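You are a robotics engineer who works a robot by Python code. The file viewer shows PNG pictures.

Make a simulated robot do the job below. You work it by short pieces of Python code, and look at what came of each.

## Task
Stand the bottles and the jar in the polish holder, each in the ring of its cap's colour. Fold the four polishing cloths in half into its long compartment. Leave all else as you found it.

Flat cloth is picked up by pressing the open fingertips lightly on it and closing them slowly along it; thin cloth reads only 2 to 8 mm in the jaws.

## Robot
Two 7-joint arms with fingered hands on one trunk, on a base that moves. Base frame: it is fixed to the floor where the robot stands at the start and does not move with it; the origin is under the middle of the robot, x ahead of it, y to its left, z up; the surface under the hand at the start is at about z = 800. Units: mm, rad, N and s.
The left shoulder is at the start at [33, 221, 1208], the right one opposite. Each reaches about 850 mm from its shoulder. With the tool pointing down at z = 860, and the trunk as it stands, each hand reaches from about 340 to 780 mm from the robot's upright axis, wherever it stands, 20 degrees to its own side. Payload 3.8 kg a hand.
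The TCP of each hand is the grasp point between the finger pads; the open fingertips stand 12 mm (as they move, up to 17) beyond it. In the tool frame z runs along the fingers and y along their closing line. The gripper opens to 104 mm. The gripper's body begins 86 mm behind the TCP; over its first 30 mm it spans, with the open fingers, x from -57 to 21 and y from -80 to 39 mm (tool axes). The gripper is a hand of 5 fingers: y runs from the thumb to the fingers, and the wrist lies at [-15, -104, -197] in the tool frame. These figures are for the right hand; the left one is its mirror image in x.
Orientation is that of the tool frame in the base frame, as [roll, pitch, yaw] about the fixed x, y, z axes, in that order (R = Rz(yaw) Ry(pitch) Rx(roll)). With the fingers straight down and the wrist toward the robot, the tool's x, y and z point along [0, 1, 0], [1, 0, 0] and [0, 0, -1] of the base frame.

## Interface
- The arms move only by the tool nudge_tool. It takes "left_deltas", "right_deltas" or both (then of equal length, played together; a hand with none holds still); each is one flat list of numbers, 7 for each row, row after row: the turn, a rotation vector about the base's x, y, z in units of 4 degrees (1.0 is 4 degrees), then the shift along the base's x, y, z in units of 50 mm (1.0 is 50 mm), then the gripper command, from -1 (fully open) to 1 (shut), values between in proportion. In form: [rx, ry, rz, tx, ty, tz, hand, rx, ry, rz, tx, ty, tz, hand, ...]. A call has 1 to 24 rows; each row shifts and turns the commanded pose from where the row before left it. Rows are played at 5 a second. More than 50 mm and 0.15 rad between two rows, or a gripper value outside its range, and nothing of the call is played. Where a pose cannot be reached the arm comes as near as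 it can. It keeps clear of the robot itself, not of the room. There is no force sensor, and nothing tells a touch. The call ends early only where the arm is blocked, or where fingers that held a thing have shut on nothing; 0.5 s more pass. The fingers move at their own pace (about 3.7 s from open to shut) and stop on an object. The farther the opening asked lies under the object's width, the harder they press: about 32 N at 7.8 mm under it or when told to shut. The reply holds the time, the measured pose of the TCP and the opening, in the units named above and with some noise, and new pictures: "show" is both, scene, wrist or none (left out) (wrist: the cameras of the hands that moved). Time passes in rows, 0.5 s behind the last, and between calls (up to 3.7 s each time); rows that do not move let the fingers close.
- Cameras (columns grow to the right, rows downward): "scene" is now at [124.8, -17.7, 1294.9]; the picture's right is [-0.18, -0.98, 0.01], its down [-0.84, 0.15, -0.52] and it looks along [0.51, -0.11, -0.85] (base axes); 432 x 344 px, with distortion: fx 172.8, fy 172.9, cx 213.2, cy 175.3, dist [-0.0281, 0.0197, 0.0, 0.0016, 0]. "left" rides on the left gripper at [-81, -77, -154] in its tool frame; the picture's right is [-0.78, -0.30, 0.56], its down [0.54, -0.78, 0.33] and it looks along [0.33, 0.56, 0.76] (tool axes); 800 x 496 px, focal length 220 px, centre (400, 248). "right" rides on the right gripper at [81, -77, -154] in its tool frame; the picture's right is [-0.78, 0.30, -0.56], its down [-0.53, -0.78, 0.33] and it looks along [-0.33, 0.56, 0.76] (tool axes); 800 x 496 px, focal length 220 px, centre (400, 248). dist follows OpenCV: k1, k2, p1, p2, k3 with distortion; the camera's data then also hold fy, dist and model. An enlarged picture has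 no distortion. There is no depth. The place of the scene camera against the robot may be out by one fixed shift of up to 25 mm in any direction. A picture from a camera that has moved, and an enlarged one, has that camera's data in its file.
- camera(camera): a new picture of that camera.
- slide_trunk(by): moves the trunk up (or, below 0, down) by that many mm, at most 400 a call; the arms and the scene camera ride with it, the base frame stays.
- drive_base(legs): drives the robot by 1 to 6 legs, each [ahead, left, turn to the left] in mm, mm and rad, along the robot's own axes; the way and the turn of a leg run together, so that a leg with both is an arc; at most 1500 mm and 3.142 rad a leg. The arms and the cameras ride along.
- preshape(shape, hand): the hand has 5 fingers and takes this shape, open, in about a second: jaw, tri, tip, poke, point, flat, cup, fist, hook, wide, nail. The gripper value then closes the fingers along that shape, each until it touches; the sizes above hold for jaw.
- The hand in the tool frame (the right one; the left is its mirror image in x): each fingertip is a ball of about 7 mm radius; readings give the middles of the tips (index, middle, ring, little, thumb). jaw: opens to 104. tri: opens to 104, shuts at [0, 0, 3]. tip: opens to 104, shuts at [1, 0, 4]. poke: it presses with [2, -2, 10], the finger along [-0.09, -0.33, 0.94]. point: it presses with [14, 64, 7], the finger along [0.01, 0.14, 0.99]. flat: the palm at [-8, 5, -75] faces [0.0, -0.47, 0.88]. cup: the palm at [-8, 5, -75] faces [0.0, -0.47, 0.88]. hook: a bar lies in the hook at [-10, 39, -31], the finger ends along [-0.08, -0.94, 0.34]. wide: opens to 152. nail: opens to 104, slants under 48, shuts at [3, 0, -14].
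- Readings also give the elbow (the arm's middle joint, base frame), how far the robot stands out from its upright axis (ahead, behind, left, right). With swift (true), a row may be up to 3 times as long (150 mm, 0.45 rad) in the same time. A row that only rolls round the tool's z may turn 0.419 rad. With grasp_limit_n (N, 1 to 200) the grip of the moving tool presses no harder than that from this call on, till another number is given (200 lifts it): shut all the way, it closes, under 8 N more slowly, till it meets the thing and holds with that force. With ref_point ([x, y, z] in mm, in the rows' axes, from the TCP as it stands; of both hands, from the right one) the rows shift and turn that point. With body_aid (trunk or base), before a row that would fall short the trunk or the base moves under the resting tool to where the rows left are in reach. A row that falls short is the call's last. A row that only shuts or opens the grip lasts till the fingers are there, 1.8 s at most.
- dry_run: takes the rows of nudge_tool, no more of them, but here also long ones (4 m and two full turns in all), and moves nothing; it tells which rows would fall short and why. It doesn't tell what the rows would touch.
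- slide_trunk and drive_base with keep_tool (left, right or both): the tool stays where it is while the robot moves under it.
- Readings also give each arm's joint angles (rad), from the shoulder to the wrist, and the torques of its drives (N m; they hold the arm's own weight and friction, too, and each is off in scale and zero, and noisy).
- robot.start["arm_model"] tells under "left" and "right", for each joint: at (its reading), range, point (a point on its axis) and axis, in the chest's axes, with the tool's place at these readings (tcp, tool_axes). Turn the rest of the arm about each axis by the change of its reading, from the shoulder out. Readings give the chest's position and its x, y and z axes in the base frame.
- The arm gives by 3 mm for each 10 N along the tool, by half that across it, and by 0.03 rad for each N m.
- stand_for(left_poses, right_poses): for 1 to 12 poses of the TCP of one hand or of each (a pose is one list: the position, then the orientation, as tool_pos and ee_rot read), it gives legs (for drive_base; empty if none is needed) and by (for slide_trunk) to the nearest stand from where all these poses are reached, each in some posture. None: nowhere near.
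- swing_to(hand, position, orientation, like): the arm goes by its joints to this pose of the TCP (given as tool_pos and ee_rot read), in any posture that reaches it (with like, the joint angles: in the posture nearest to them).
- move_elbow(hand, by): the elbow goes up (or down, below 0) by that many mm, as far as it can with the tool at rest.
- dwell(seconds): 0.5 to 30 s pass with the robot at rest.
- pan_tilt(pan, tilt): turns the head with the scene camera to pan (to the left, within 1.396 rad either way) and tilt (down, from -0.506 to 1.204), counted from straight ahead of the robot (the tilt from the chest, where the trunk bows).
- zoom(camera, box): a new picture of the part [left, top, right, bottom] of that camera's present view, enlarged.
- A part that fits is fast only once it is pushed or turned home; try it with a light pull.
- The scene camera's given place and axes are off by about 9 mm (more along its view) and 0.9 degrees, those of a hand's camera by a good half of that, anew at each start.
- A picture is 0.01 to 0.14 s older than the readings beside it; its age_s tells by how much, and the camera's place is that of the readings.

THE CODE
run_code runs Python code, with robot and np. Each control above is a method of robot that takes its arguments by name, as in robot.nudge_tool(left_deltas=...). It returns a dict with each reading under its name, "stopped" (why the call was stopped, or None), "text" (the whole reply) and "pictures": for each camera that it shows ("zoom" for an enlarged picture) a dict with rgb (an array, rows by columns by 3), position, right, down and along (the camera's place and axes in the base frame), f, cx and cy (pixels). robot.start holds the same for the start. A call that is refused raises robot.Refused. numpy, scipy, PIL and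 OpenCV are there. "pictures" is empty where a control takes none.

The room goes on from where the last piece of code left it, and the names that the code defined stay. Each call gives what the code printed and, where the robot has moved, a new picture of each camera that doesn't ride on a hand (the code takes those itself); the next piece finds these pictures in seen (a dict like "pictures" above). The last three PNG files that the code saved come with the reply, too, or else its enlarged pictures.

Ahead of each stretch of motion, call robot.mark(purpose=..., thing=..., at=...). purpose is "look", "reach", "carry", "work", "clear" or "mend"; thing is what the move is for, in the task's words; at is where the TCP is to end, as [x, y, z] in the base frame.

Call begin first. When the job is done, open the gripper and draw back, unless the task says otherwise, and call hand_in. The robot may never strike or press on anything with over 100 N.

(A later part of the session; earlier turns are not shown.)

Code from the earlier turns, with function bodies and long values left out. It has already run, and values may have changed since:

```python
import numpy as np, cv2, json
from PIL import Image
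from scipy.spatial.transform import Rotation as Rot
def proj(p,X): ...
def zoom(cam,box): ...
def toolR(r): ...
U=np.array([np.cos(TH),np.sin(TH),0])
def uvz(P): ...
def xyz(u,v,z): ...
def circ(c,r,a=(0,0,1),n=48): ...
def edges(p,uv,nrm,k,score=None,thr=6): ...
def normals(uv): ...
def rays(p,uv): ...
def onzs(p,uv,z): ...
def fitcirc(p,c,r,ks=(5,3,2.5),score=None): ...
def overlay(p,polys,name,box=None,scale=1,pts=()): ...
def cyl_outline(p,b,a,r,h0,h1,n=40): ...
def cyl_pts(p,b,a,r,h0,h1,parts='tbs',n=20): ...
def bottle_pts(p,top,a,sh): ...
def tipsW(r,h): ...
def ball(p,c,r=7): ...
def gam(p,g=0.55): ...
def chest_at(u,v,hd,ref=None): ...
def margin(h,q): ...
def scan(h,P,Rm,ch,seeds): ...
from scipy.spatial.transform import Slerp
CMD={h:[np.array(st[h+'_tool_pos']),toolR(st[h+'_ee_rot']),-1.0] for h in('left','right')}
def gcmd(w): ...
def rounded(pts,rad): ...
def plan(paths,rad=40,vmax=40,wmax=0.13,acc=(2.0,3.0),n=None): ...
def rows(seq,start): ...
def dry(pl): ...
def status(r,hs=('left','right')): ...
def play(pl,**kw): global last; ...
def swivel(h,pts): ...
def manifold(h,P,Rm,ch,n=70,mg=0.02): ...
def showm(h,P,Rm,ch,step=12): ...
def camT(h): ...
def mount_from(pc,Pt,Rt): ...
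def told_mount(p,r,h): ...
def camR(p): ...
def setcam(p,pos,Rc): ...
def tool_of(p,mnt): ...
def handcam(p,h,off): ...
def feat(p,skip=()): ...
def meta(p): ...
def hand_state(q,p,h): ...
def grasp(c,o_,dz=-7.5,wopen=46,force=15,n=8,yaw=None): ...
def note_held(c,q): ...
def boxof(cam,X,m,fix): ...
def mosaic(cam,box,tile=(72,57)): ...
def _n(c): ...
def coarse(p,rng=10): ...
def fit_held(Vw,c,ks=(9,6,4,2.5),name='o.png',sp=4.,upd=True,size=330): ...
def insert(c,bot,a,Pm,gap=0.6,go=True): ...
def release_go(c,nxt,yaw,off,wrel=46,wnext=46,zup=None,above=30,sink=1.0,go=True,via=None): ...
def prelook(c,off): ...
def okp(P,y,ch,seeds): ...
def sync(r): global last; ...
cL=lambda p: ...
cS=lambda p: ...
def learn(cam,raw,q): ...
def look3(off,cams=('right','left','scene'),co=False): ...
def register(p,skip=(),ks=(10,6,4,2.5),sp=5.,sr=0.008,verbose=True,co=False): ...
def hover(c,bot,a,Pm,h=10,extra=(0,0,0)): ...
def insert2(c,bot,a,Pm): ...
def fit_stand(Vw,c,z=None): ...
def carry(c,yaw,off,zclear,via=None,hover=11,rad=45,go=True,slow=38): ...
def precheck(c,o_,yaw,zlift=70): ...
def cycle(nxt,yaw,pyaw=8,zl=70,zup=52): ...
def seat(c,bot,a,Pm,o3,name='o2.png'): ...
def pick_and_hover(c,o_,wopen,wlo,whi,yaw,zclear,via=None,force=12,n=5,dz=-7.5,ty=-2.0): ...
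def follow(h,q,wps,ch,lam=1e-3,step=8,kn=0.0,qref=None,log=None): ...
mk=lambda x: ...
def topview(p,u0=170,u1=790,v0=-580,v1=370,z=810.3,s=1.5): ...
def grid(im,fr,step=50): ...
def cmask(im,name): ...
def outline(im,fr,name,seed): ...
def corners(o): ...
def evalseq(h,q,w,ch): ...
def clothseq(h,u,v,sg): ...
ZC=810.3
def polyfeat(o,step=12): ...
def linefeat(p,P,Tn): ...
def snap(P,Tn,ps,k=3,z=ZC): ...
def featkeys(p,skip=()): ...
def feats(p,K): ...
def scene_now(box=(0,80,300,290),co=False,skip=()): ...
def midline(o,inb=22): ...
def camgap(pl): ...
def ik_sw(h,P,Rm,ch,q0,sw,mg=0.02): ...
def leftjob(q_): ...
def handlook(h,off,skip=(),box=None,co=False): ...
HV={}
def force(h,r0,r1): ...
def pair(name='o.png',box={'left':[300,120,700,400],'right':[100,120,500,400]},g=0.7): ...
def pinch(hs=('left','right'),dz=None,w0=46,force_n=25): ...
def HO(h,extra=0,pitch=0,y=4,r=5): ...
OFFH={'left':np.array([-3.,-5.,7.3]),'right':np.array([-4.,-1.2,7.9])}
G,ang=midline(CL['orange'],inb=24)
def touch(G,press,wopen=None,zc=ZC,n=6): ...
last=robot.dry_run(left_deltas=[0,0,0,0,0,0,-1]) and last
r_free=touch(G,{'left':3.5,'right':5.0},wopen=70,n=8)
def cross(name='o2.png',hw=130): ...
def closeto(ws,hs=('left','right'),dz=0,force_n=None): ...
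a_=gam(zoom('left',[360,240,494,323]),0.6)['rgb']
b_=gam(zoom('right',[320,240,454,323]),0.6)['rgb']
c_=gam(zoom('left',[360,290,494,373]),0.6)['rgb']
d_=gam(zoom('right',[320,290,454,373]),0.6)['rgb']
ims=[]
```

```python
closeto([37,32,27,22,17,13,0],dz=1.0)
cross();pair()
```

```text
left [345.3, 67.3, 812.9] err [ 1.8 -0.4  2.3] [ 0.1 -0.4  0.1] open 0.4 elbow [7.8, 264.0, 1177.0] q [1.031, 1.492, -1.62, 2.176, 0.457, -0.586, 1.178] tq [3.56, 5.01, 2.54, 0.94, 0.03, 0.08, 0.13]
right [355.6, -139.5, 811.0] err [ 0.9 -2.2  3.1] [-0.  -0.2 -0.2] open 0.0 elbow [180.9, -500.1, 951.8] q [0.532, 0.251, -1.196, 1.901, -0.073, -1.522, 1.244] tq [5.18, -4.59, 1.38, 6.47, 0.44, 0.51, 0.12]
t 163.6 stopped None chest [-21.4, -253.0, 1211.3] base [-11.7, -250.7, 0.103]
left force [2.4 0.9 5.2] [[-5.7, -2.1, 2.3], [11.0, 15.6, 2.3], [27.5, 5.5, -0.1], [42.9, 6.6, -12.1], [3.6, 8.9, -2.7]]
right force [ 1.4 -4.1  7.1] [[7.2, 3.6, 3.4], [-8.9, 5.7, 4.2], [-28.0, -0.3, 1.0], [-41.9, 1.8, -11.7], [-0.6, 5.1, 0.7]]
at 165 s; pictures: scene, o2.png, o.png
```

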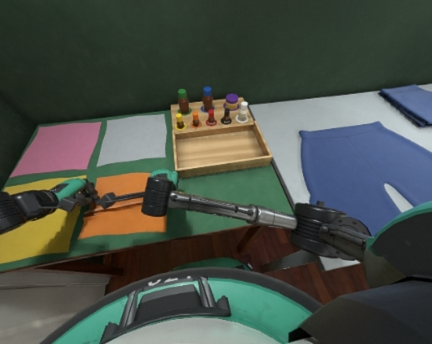

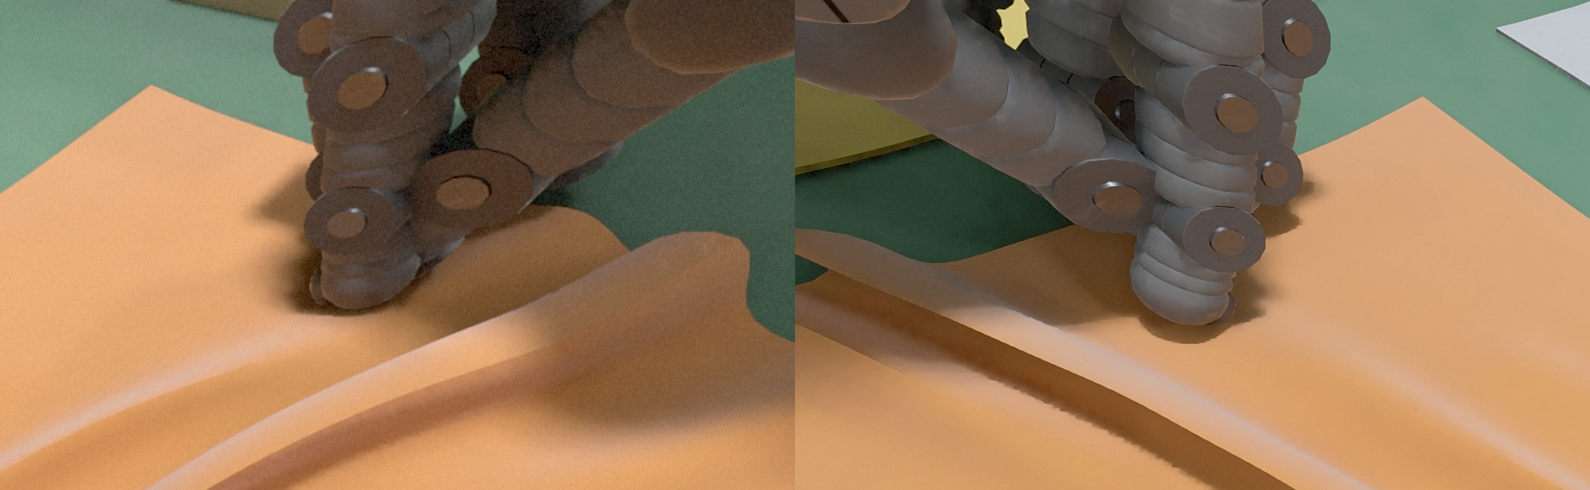

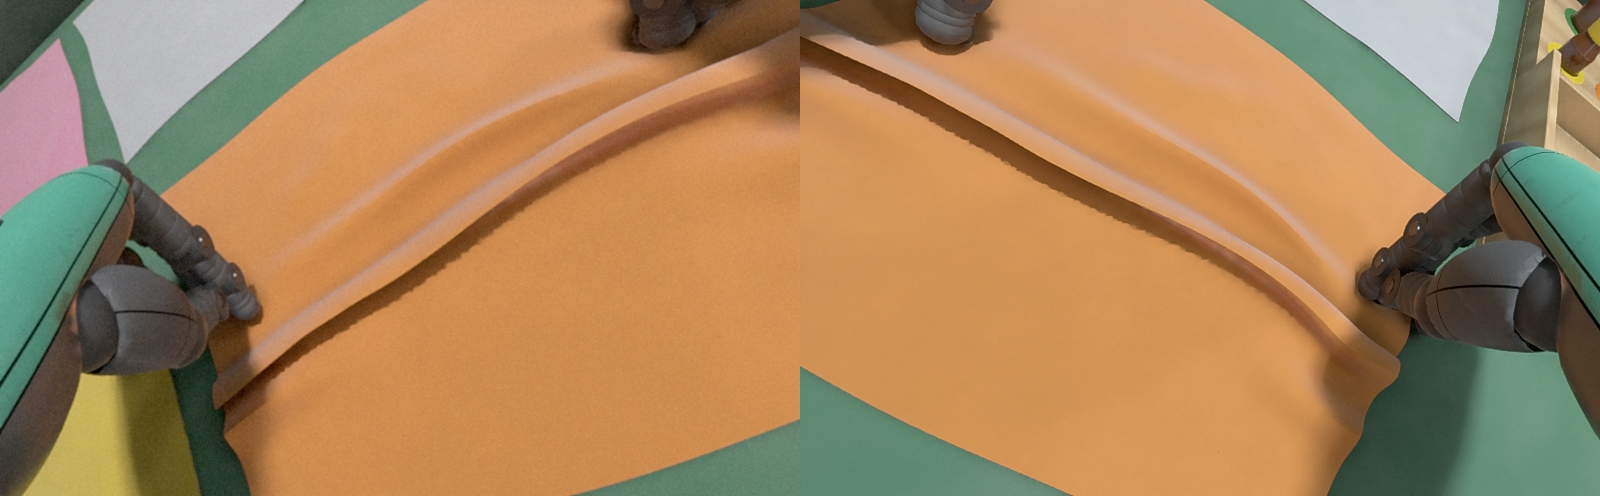

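```python
robot.mark(purpose='mend',thing='orange polishing cloth',at=list(map(float,CMD['left'][0])))
seq={}
for h,dz in(('left',0.3),('right',1.0)):
    P0,Rs,g=CMD[h];P1=P0+[0,0,dz];Rn=HO(h,ang,1.0,y=6,r=2);sl=Slerp([0,1],Rot.from_matrix([Rs,Rn]))
    seq[h]=[(P1,sl(f).as_matrix(),gcmd(60)) for f in np.linspace(0,1,9)[1:]]
print(dry(seq).split('\n')[0],camgap(seq));r=play(seq)
for h in seq: print(h,'force',force(h,r_free,r).round(1),r[h+'_fingertips'])
def tops(name='o3.png',u0=190,u1=480,v0=-230,v1=90,skip=('orange',)):
    ims=[]
    for h in('left','right'):
        HV[h],o=handlook(h,OFFH[h],skip=skip);im,fr2=topview(HV[h],u0,u1,v0,v1,s=2.4);ims.append(grid(im,fr2))
        print(h,'tips',uvz(tipsW(last,h)+o)[[0,1,4]].round(1).tolist())
    Image.fromarray(np.hstack(ims)).save(name)
cross();tops()
```

```text
every row is in reach [75, 73, 72, 70, 69, 68, 66, 65]
left [346.0, 67.2, 814.0] err [ 2.5 -0.5  3.1] [ 0.2 -0.6 -0.1] open 44.0 elbow [10.1, 263.0, 1175.3] q [1.026, 1.484, -1.618, 2.194, 0.407, -0.621, 1.161] tq [3.57, 6.32, 2.17, -0.08, 0.12, -0.35, 0.11]
right [354.5, -137.9, 810.2] err [-0.2 -0.6  1.3] [-0.1 -0.3  0.2] open 33.8 elbow [186.0, -495.0, 953.9] q [0.553, 0.237, -1.222, 1.887, -0.08, -1.541, 1.203] tq [6.14, -3.44, 2.78, 7.32, -0.2, -0.01, 0.02]
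t 167.3 stopped None chest [-21.0, -252.5, 1211.3] base [-11.6, -250.6, 0.103]
left force [ 3.7 -1.3  4.9] [[-6.2, 33.1, 4.0], [11.1, 33.5, 3.9], [27.0, 34.9, -0.2], [42.2, 36.9, -11.8], [-0.1, -24.6, 2.8]]
right force [ 1.3 -0.   2.9] [[6.4, 20.2, 3.2], [-11.1, 30.1, 3.5], [-27.2, 23.2, 0.5], [-42.5, 25.1, -12.5], [0.9, -13.4, 0.7]]
reg [ 0.3 -0.2  0.6] [ 0.16  0.23 -0.15] n 162 inl 162 med 0.28
true-told [-2.5 -5.   7.7] [ 0.16  0.23 -0.15]
left tips [[379.8, 16.1, 818.8], [382.9, 33.2, 818.4], [323.8, 31.2, 818.2]]
reg [-0.3 -0.1 -0.8] [ 0.05 -0.37  0.01] n 120 inl 119 med 0.25
true-told [-3.8 -0.6  8.1] [ 0.05 -0.37  0.01]
right tips [[355.0, -165.1, 815.8], [365.9, -181.9, 815.1], [321.7, -172.7, 817.4]]
at 169 s; pictures: scene, o2.png, o3.png
```

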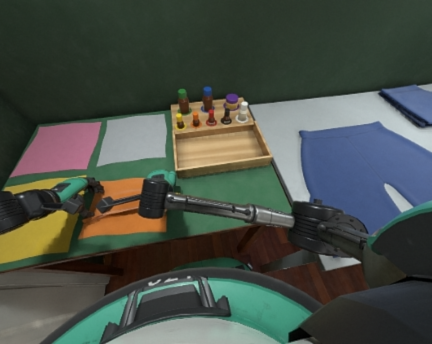

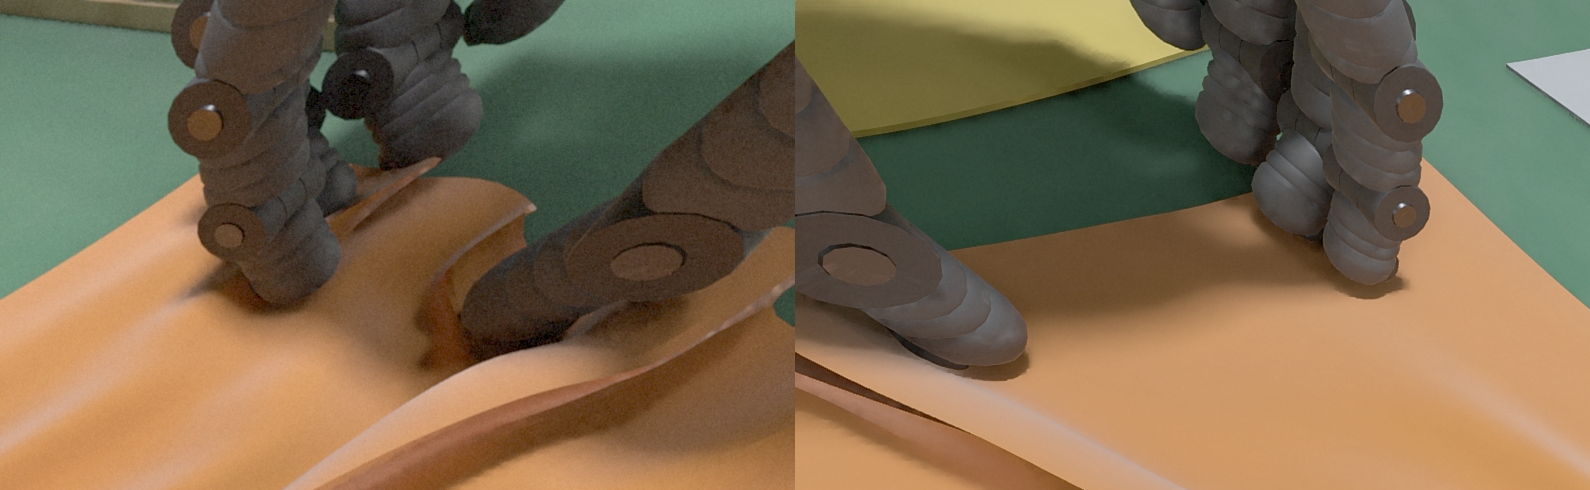

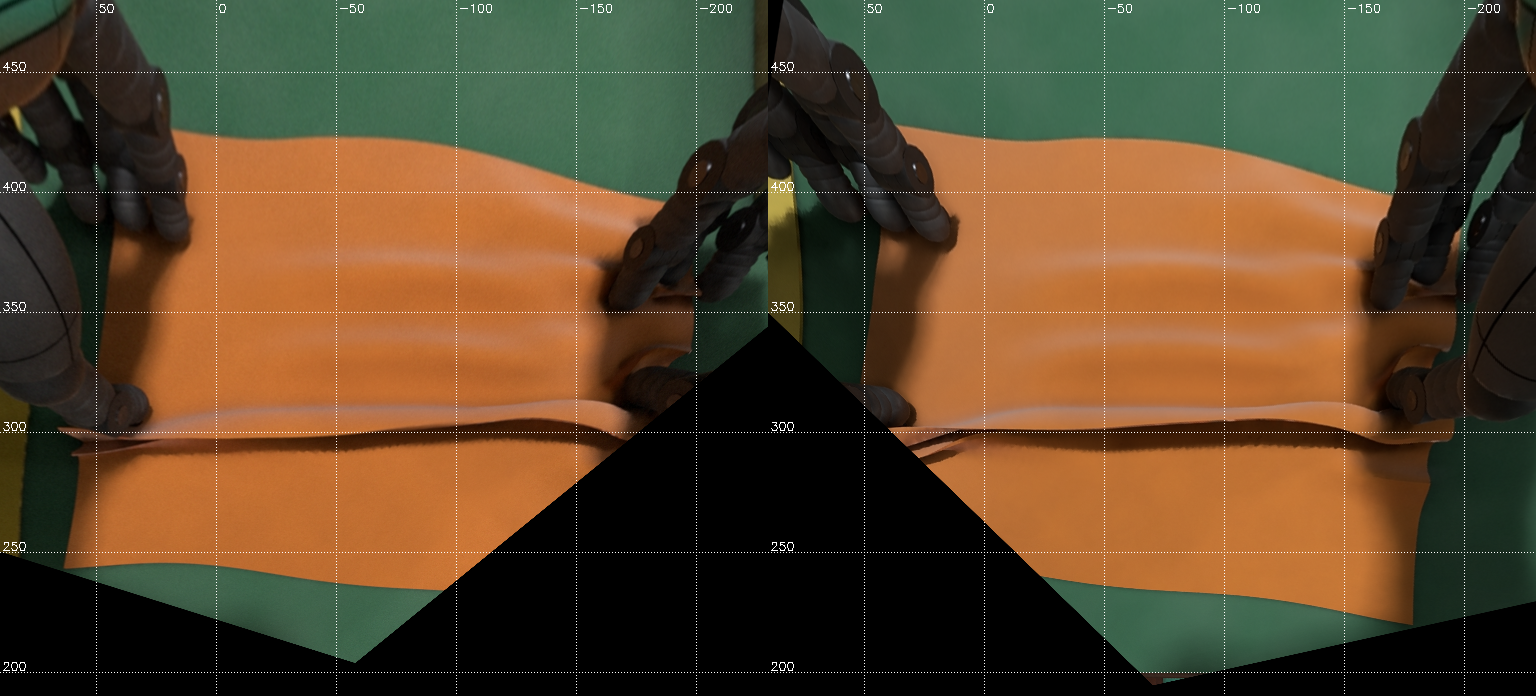

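```python
r=robot.dry_run(left_deltas=[0,0,0,0,0,0,gcmd(60)]);print(r['text'])
x=robot.camera(camera='left');print(x.keys())
a_=gam(zoom('left',[360,240,520,339]),0.55)['rgb'];b_=gam(zoom('right',[300,240,460,339]),0.55)['rgb']
c_=gam(zoom('left',[360,300,520,399]),0.55)['rgb'];d_=gam(zoom('right',[300,300,460,399]),0.55)['rgb']
Image.fromarray(np.vstack([np.hstack([a_,b_]),np.hstack([c_,d_])])).save('o.png')
cross('o2.png',hw=95)
```

```text
every row is in reach
left fingertips at the last pose, as now bent (base frame): [[380.0, 60.0, 807.0], [383.0, 77.0, 807.0], [382.0, 93.0, 810.0], [384.0, 109.0, 822.0], [302.0, 70.0, 807.0]]
dict_keys(['stopped', 'text', 'taken', 'pictures'])
at 169 s; pictures: scene, o.png, o2.png
```

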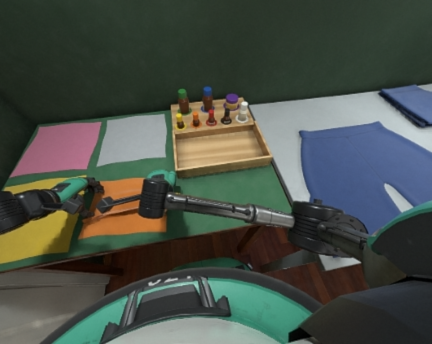

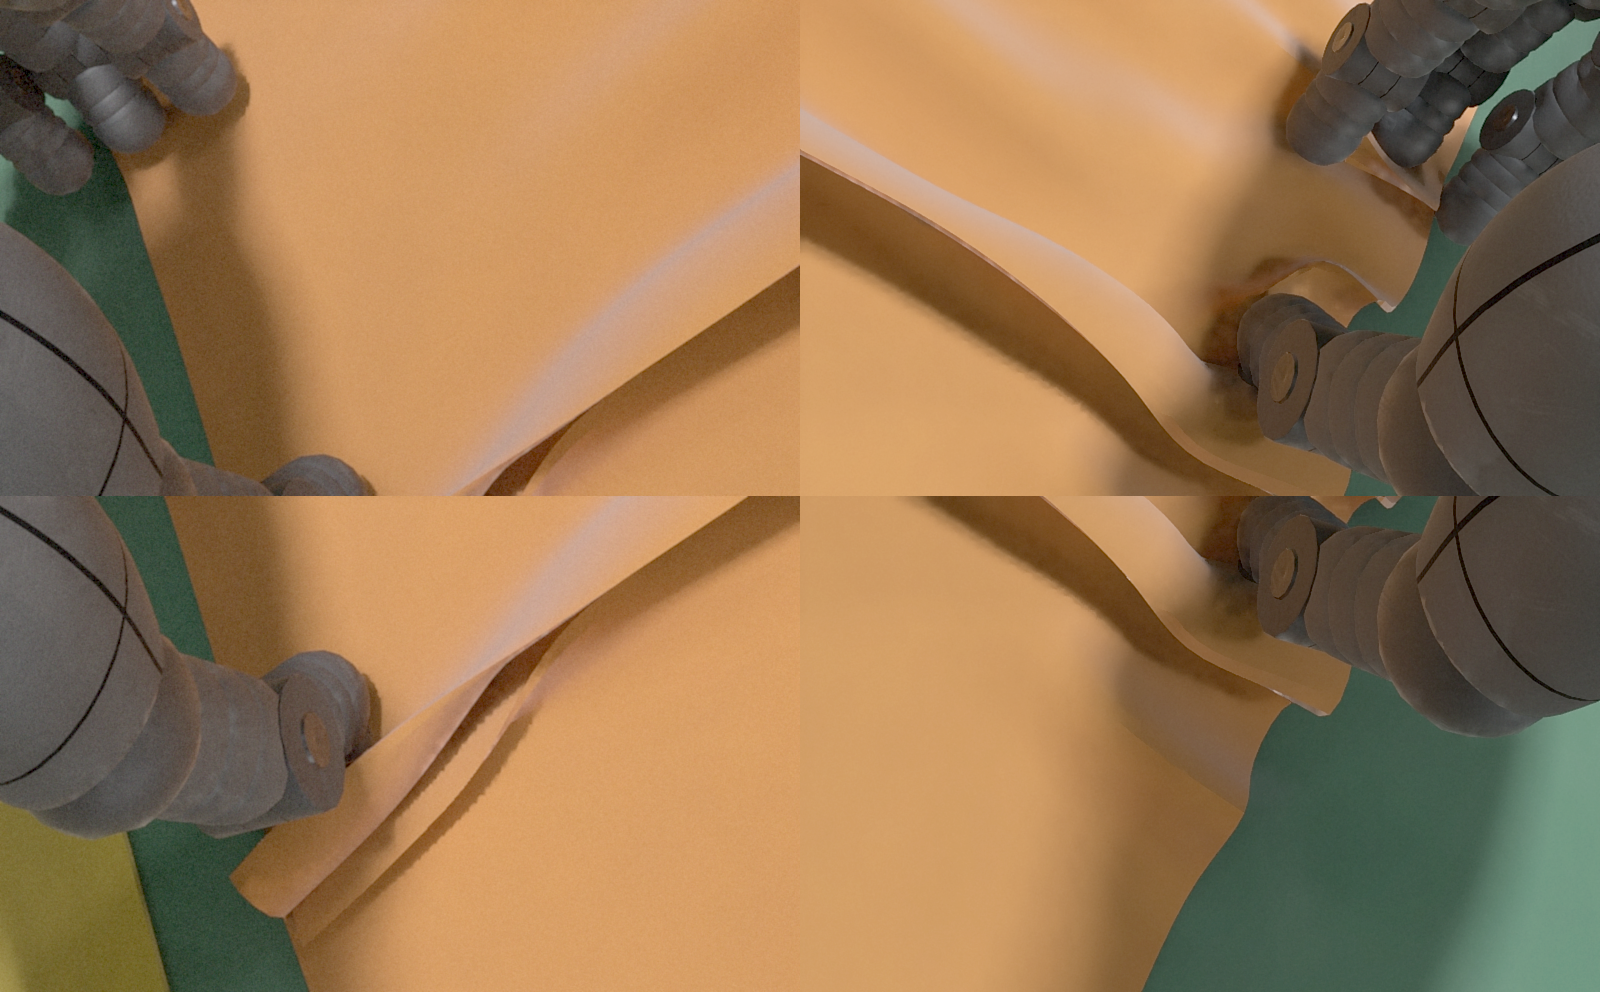

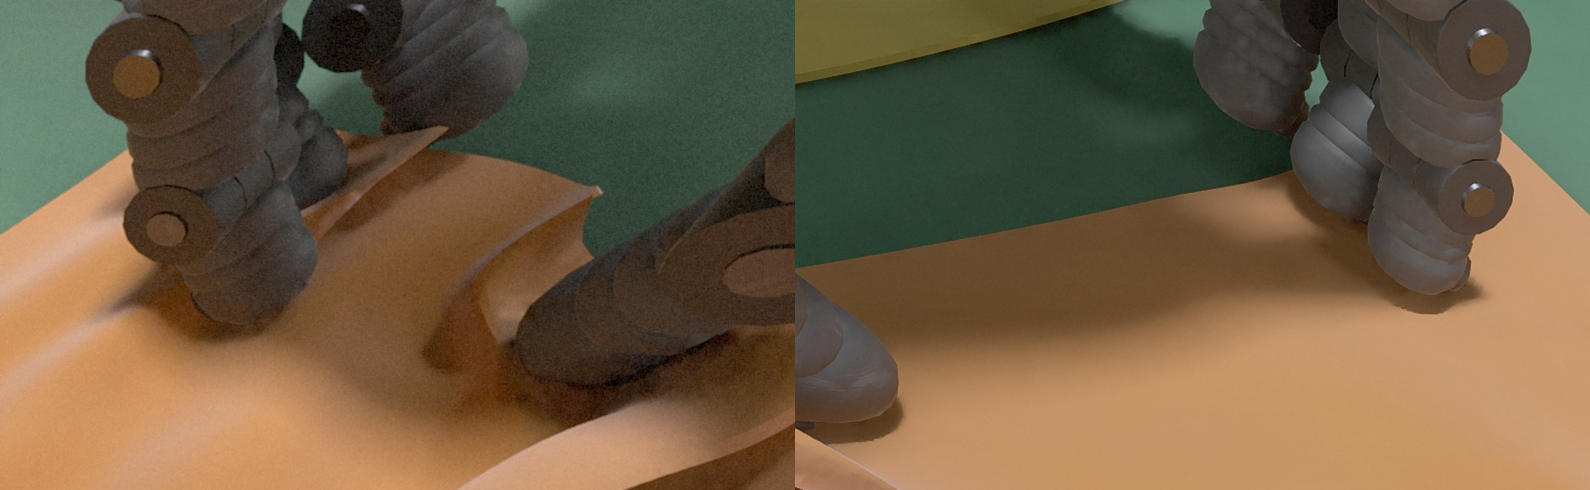

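```python
def lows(h,r=None):
    r=r or last;z=(np.array(r[h+'_fingertips'])@(DRH[h]@toolR(r[h+'_ee_rot'])).T)[:,2]+r[h+'_tool_pos'][2]
    return (z-[7,7,7,7,8])[[0,1,4]].round(1)
DRH={'left':Rot.from_rotvec(np.radians([.12,.22,0])).as_matrix(),'right':Rot.from_rotvec(np.radians([.05,-.39,0])).as_matrix()}
def step(ws,pitch,dz={},hs=('left','right'),y=6,r=2,du={},**kw):
    seq={}
    for h in hs:
        P0,Rs,g=CMD[h];P1=P0+[0,0,dz.get(h,0)];Rn=HO(h,ang,pitch[h],y=y,r=r)
        seq[h]=[(P1,Rn,g)]+[(P1+U*du.get(h,0)*(i+1)/len(ws),Rn,gcmd(w)) for i,w in enumerate(ws)]
    rr=play(seq,**kw)
    for h in hs: print(h,'force',force(h,r_free,rr).round(1),'tips',np.array(rr[h+'_fingertips'])[[0,1,4]].tolist(),'lowest',lows(h))
    if rr['stopped']: sync(rr)
robot.mark(purpose='mend',thing='orange polishing cloth',at=list(map(float,CMD['left'][0])))
step([56,52,48,44],{'left':0.3,'right':0.2},dz={'left':0,'right':-1.0})
cross(hw=110);tops()
```

```text
left [343.5, 67.1, 814.4] err [ 0.  -0.6  3.5] [-0.  -0.6 -0. ] open 60.4 elbow [9.0, 263.7, 1176.0] q [1.031, 1.487, -1.618, 2.194, 0.438, -0.625, 1.141] tq [3.45, 5.2, 2.9, -0.45, -0.27, 0.26, 0.13]
right [355.3, -137.2, 811.2] err [0.6 0.1 3.3] [ 0.2 -0.4  0.3] open 31.2 elbow [186.9, -494.1, 954.9] q [0.555, 0.236, -1.211, 1.883, -0.065, -1.538, 1.196] tq [4.46, -2.72, 1.46, 6.32, 0.46, -0.21, 0.05]
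t 189.5 stopped None chest [-22.1, -252.4, 1211.2] base [-11.7, -250.6, 0.103]
left force [-2.   0.6  9.1] tips [[-6.4, 36.6, 4.6], [11.0, 36.2, 4.2], [0.4, -38.2, 3.4]] lowest [803.4 803.3 802.5]
right force [ 2.6 -0.5  6.7] tips [[6.4, 21.5, 3.0], [-11.8, 25.2, 4.1], [-0.1, -24.0, 3.3]] lowest [801.8 800.1 799.5]
reg [0.5 0.1 0.7] [ 0.1   0.26 -0.16] n 159 inl 159 med 0.25
true-told [-2.3 -4.8  7.7] [ 0.1   0.26 -0.16]
left tips [[380.9, 15.8, 818.3], [383.2, 33.0, 818.0], [308.0, 34.0, 818.1]]
reg [-0.4  0.1 -0.9] [ 0.03 -0.38 -0.01] n 118 inl 118 med 0.26
true-told [-3.9 -0.5  8.1] [ 0.03 -0.38 -0.01]
right tips [[357.0, -164.3, 816.7], [361.8, -182.2, 815.0], [312.0, -173.5, 815.7]]
at 190 s; pictures: scene, o2.png, o3.png
```

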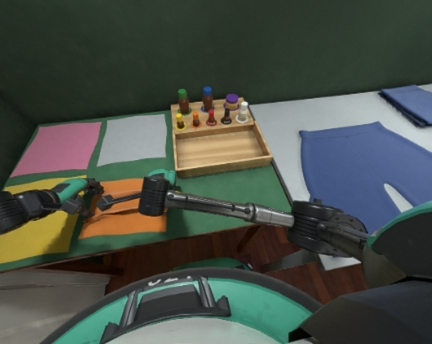

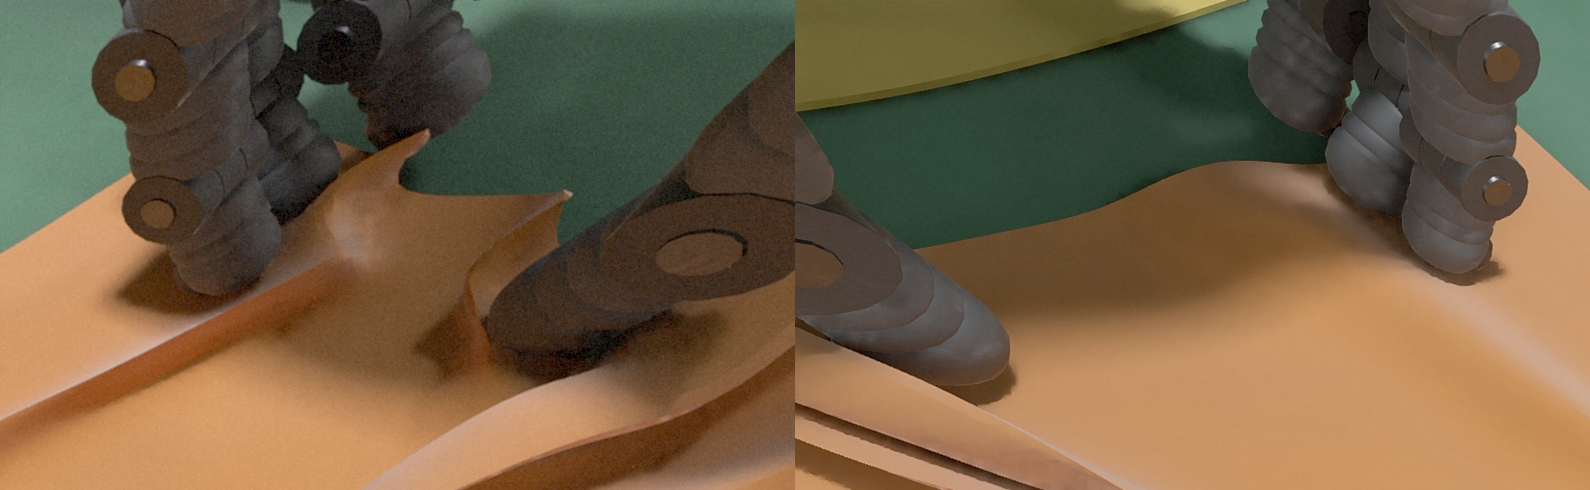

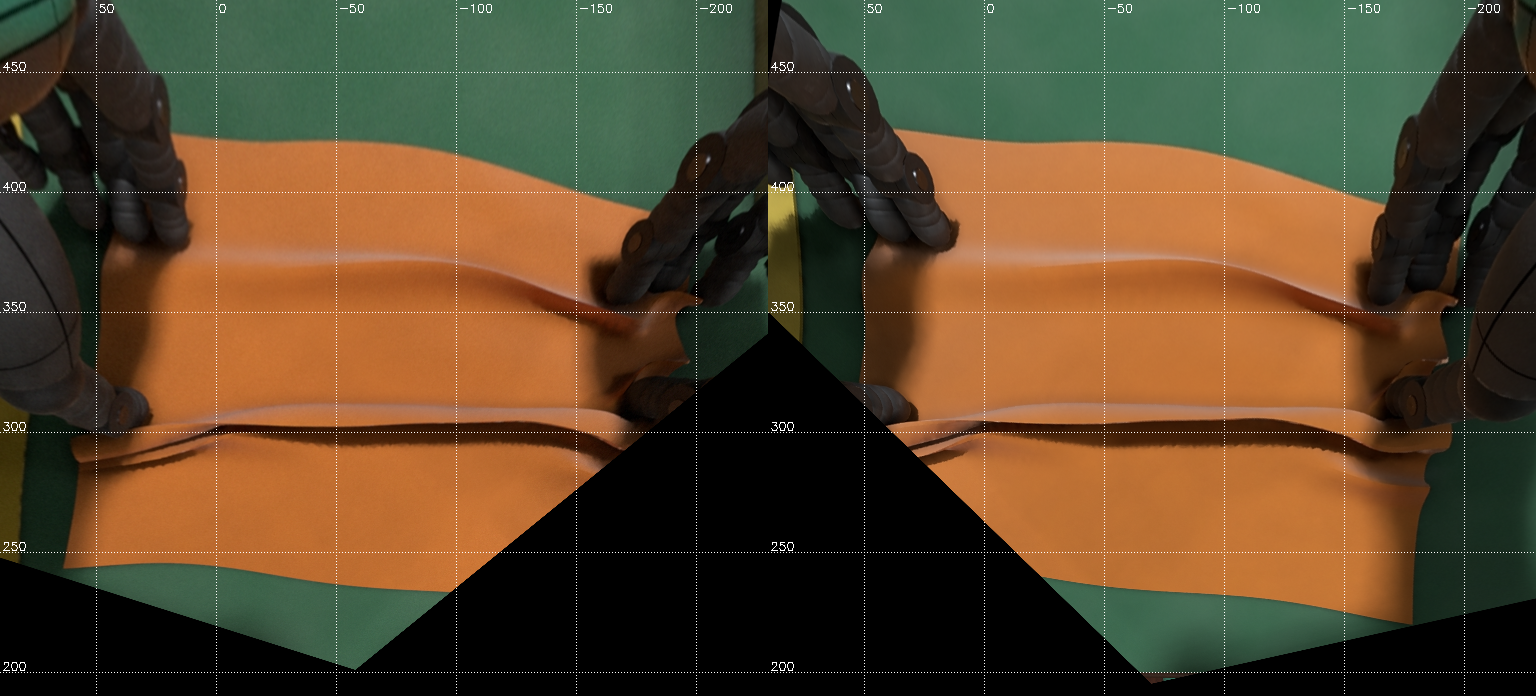

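```python
step([40,36,32,28],{'left':0.1,'right':0.4},dz={'left':2.3,'right':2.0})
cross(hw=110);tops()
```

```text
left [343.1, 67.2, 814.6] err [-0.4 -0.5  1.4] [-0.1 -0.4 -0.1] open 60.0 elbow [9.0, 263.7, 1176.0] q [1.033, 1.487, -1.614, 2.194, 0.456, -0.628, 1.126] tq [5.75, 5.46, 4.03, -0.39, -0.59, 0.18, 0.18]
right [354.8, -137.4, 811.0] err [ 0.1 -0.1  1.1] [ 0.1 -0.1  0.1] open 20.4 elbow [185.9, -494.1, 954.0] q [0.553, 0.234, -1.213, 1.883, -0.066, -1.545, 1.197] tq [5.99, -3.33, 3.06, 7.55, -0.12, -0.01, 0.01]
t 209.8 stopped None chest [-21.7, -252.2, 1211.2] base [-11.7, -250.6, 0.103]
left force [-2.4 -0.5  5.4] tips [[-6.4, 36.6, 4.6], [11.0, 36.2, 4.2], [0.4, -38.2, 3.4]] lowest [803.4 803.2 803. ]
right force [1.7 0.1 2.5] tips [[5.8, 14.5, 4.6], [-12.0, 16.3, 4.4], [-0.8, -17.5, 2.3]] lowest [799.8 799.4 800.4]
reg [ 0.7 -0.1  0.7] [ 0.11  0.23 -0.14] n 161 inl 160 med 0.25
true-told [-2.2 -5.   7.7] [ 0.11  0.23 -0.14]
left tips [[380.6, 15.7, 818.3], [382.9, 32.9, 818.1], [307.8, 34.0, 818.6]]
reg [-0.3 -0.  -0.9] [ 0.05 -0.39  0.01] n 113 inl 110 med 0.26
true-told [-3.8 -0.5  8. ] [ 0.05 -0.39  0.01]
right tips [[349.7, -165.5, 814.7], [352.5, -183.2, 814.3], [318.1, -174.0, 816.5]]
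at 210 s; pictures: scene, o2.png, o3.png
```

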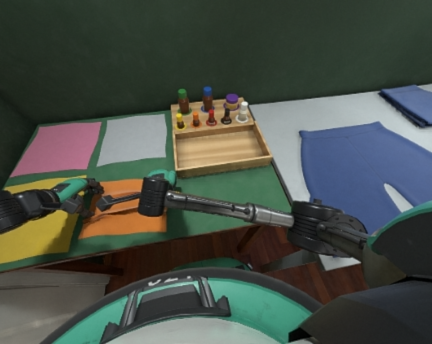

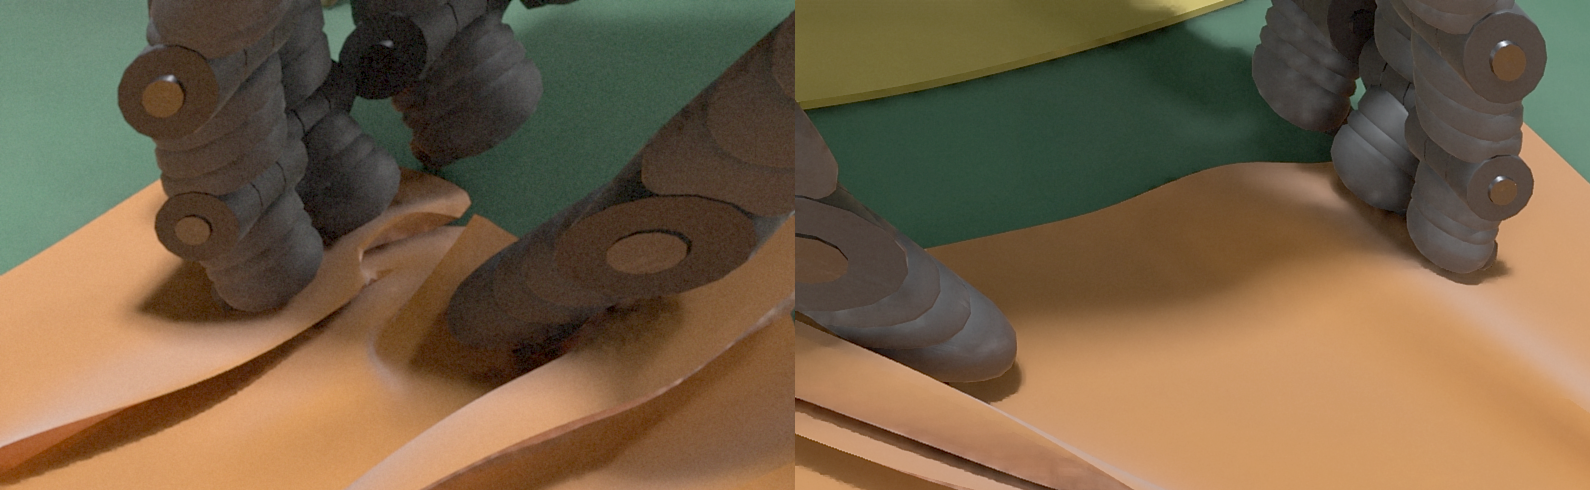

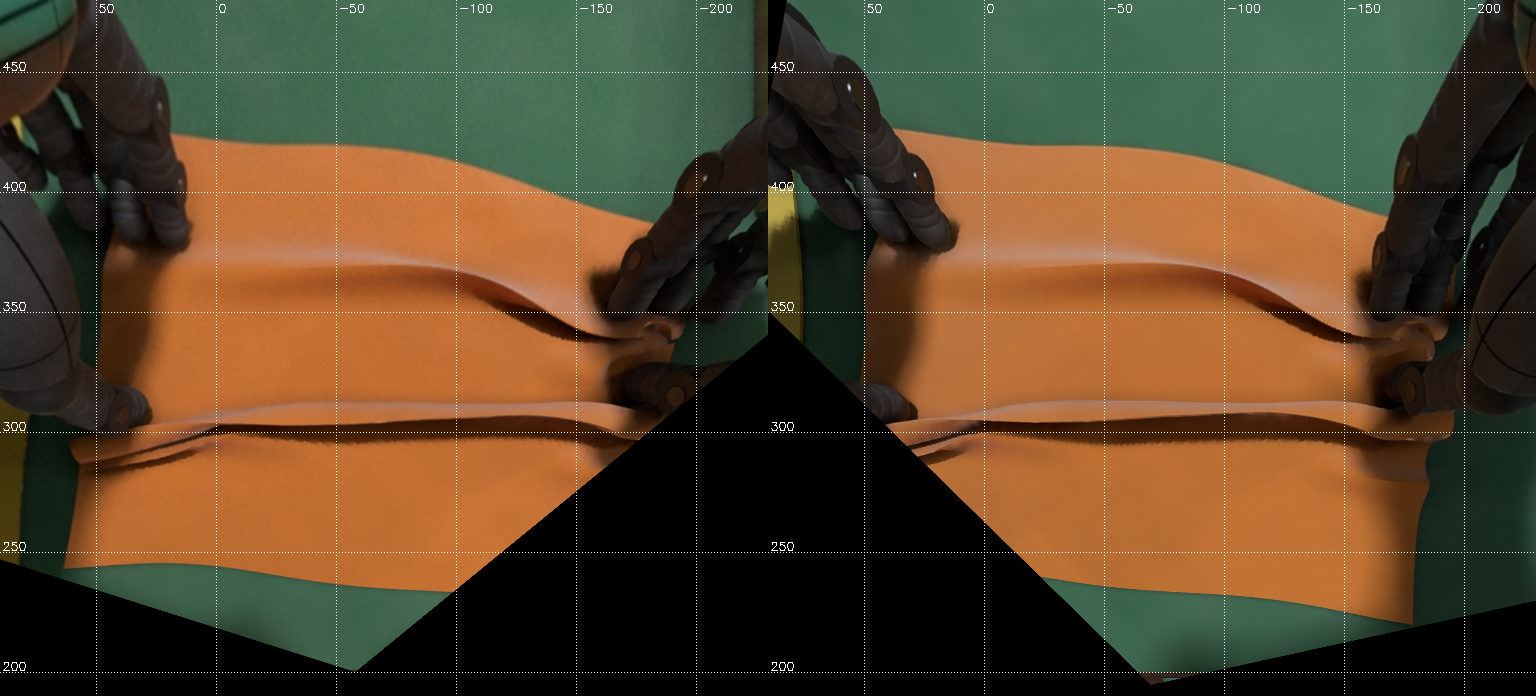

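```python
seq={}
for h,dz in(('left',1.2),('right',0.3)):
    P0,Rs,g=CMD[h];seq[h]=[(P0+[0,0,dz],Rs,1.0)]*14
rr=play(seq,grasp_limit_n=6)
for h in seq: print(h,'force',force(h,r_free,rr).round(1),'tips',np.array(rr[h+'_fingertips'])[[0,1,4]].tolist(),'lowest',lows(h))
if rr['stopped']: sync(rr)
cross(hw=110);tops()
```

```text
left [342.8, 67.1, 815.2] err [-0.7 -0.6  0.8] [-0.1 -0.3 -0.1] open 60.0 elbow [9.0, 263.7, 1176.0] q [1.033, 1.489, -1.614, 2.197, 0.459, -0.628, 1.124] tq [5.7, 5.88, 4.16, -0.61, -0.67, 0.21, 0.06]
right [354.8, -137.3, 810.8] err [ 0.1 -0.   0.6] [ 0.1 -0.1  0.1] open 9.0 elbow [185.9, -494.1, 954.0] q [0.553, 0.234, -1.213, 1.883, -0.066, -1.543, 1.197] tq [6.04, -3.07, 3.08, 7.26, -0.28, -0.08, 0.05]
t 213.0 stopped None chest [-21.5, -252.0, 1211.4] base [-11.7, -250.6, 0.103]
left force [-2.5 -1.   5.2] tips [[-6.4, 36.6, 4.6], [11.0, 36.2, 4.2], [0.4, -38.2, 3.4]] lowest [803.9 803.7 803.7]
right force [0.9 0.3 3. ] tips [[6.0, 9.3, 4.2], [-10.7, 11.1, 3.8], [0.4, -8.1, 1.0]] lowest [800.  799.8 801.7]
reg [0.5 0.1 0.7] [ 0.1   0.25 -0.16] n 160 inl 160 med 0.24
true-told [-2.4 -4.9  7.7] [ 0.1   0.25 -0.16]
left tips [[380.1, 15.7, 818.7], [382.4, 33.0, 818.5], [307.3, 34.1, 819.2]]
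reg [-0.4  0.1 -0.9] [ 0.04 -0.38  0.  ] n 113 inl 112 med 0.33
true-told [-3.9 -0.4  8. ] [ 0.04 -0.38  0.  ]
right tips [[344.4, -165.4, 814.9], [347.2, -182.0, 814.7], [327.3, -172.1, 817.7]]
at 213 s; pictures: scene, o2.png, o3.png
```

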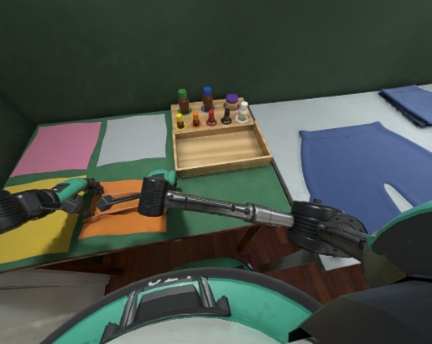

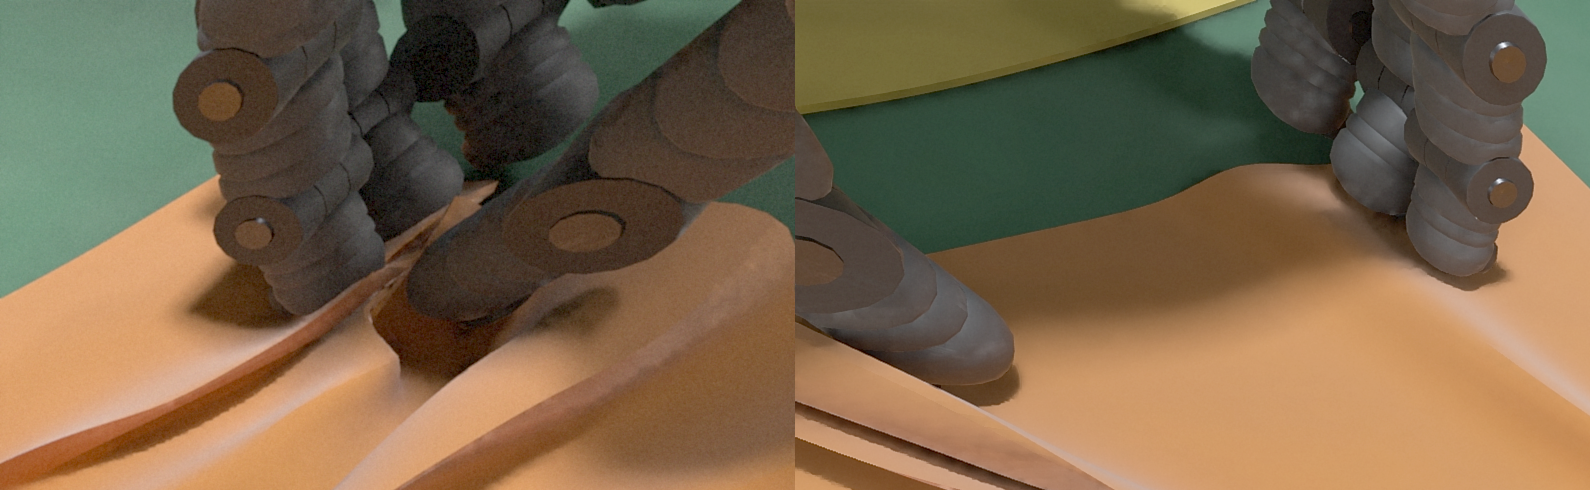

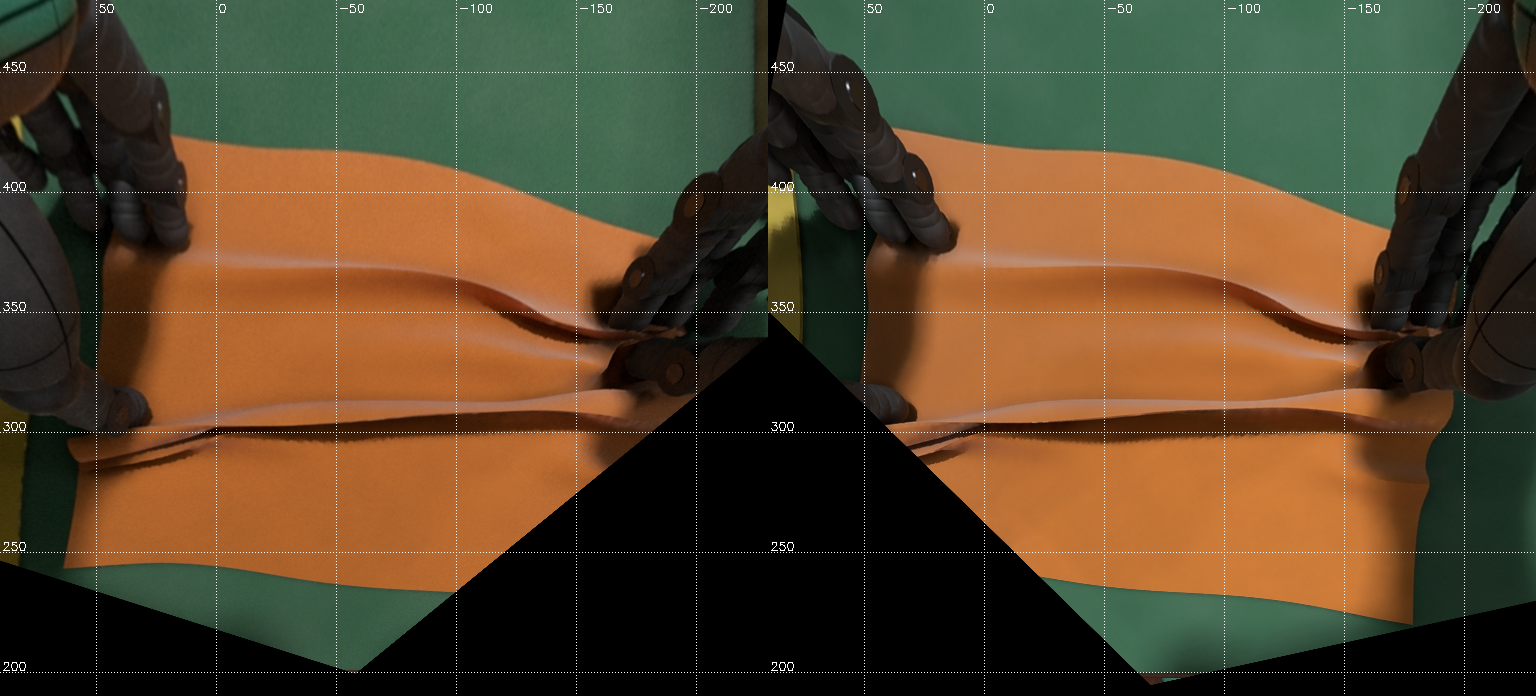

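```python
Pl,Rl,_=CMD['left'];Pr,Rr_,_=CMD['right']
fs=[0.1,0.3,0.55,0.8,0.95,1]
seq={'left':[(Pl+[0,0,3*f],Rl,gcmd(52)) for f in fs],'right':[(Pr+U*14*f+[0,0,22*f],Rr_,1.0) for f in fs]}
rr=play(seq)
for h in seq: print(h,'force',force(h,r_free,rr).round(1),'tips',np.array(rr[h+'_fingertips'])[[0,1,4]].tolist(),'lowest',lows(h))
if rr['stopped']: sync(rr)
cross(hw=130);tops()
```

```text
left [343.9, 67.9, 817.1] err [ 0.4  0.2 -0.3] [-0.1 -0.1 -0. ] open 60.0 elbow [8.9, 264.1, 1176.9] q [1.04, 1.491, -1.609, 2.199, 0.48, -0.635, 1.11] tq [6.34, 5.92, 4.68, 0.76, -0.71, 0.47, 0.17]
right [368.3, -136.1, 832.4] err [-0.3 -0.2  0.2] [0.1 0.1 0.1] open 8.4 elbow [198.8, -490.0, 961.2] q [0.6, 0.223, -1.183, 1.895, -0.014, -1.58, 1.171] tq [7.89, -4.46, 4.25, 8.05, -0.78, 0.13, 0.07]
t 214.6 stopped None chest [-21.0, -251.6, 1211.0] base [-11.7, -250.6, 0.103]
left force [-0.7 -0.2  1. ] tips [[-6.4, 36.6, 4.6], [11.0, 36.2, 4.2], [0.4, -38.2, 3.4]] lowest [805.7 805.5 805.7]
right force [ 0.   0.3 -0.8] tips [[6.0, 9.3, 4.2], [-10.6, 9.9, 3.7], [0.4, -8.1, 1.0]] lowest [821.5 821.4 823.3]
reg [ 0.3 -0.   0.8] [ 0.08  0.25 -0.16] n 163 inl 162 med 0.24
true-told [-2.5 -5.   7.8] [ 0.08  0.25 -0.16]
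left tips [[381.1, 16.3, 820.6], [383.4, 33.6, 820.4], [308.3, 34.6, 821.3]]
reg [-1.   0.3 -1.1] [-0.08 -0.4   0.  ] n 169 inl 169 med 0.24
true-told [-4.4 -0.5  8. ] [-0.08 -0.4   0.  ]
right tips [[357.4, -165.6, 836.5], [358.9, -182.1, 836.4], [340.3, -172.3, 839.4]]
at 217 s; pictures: scene, o2.png, o3.png
```

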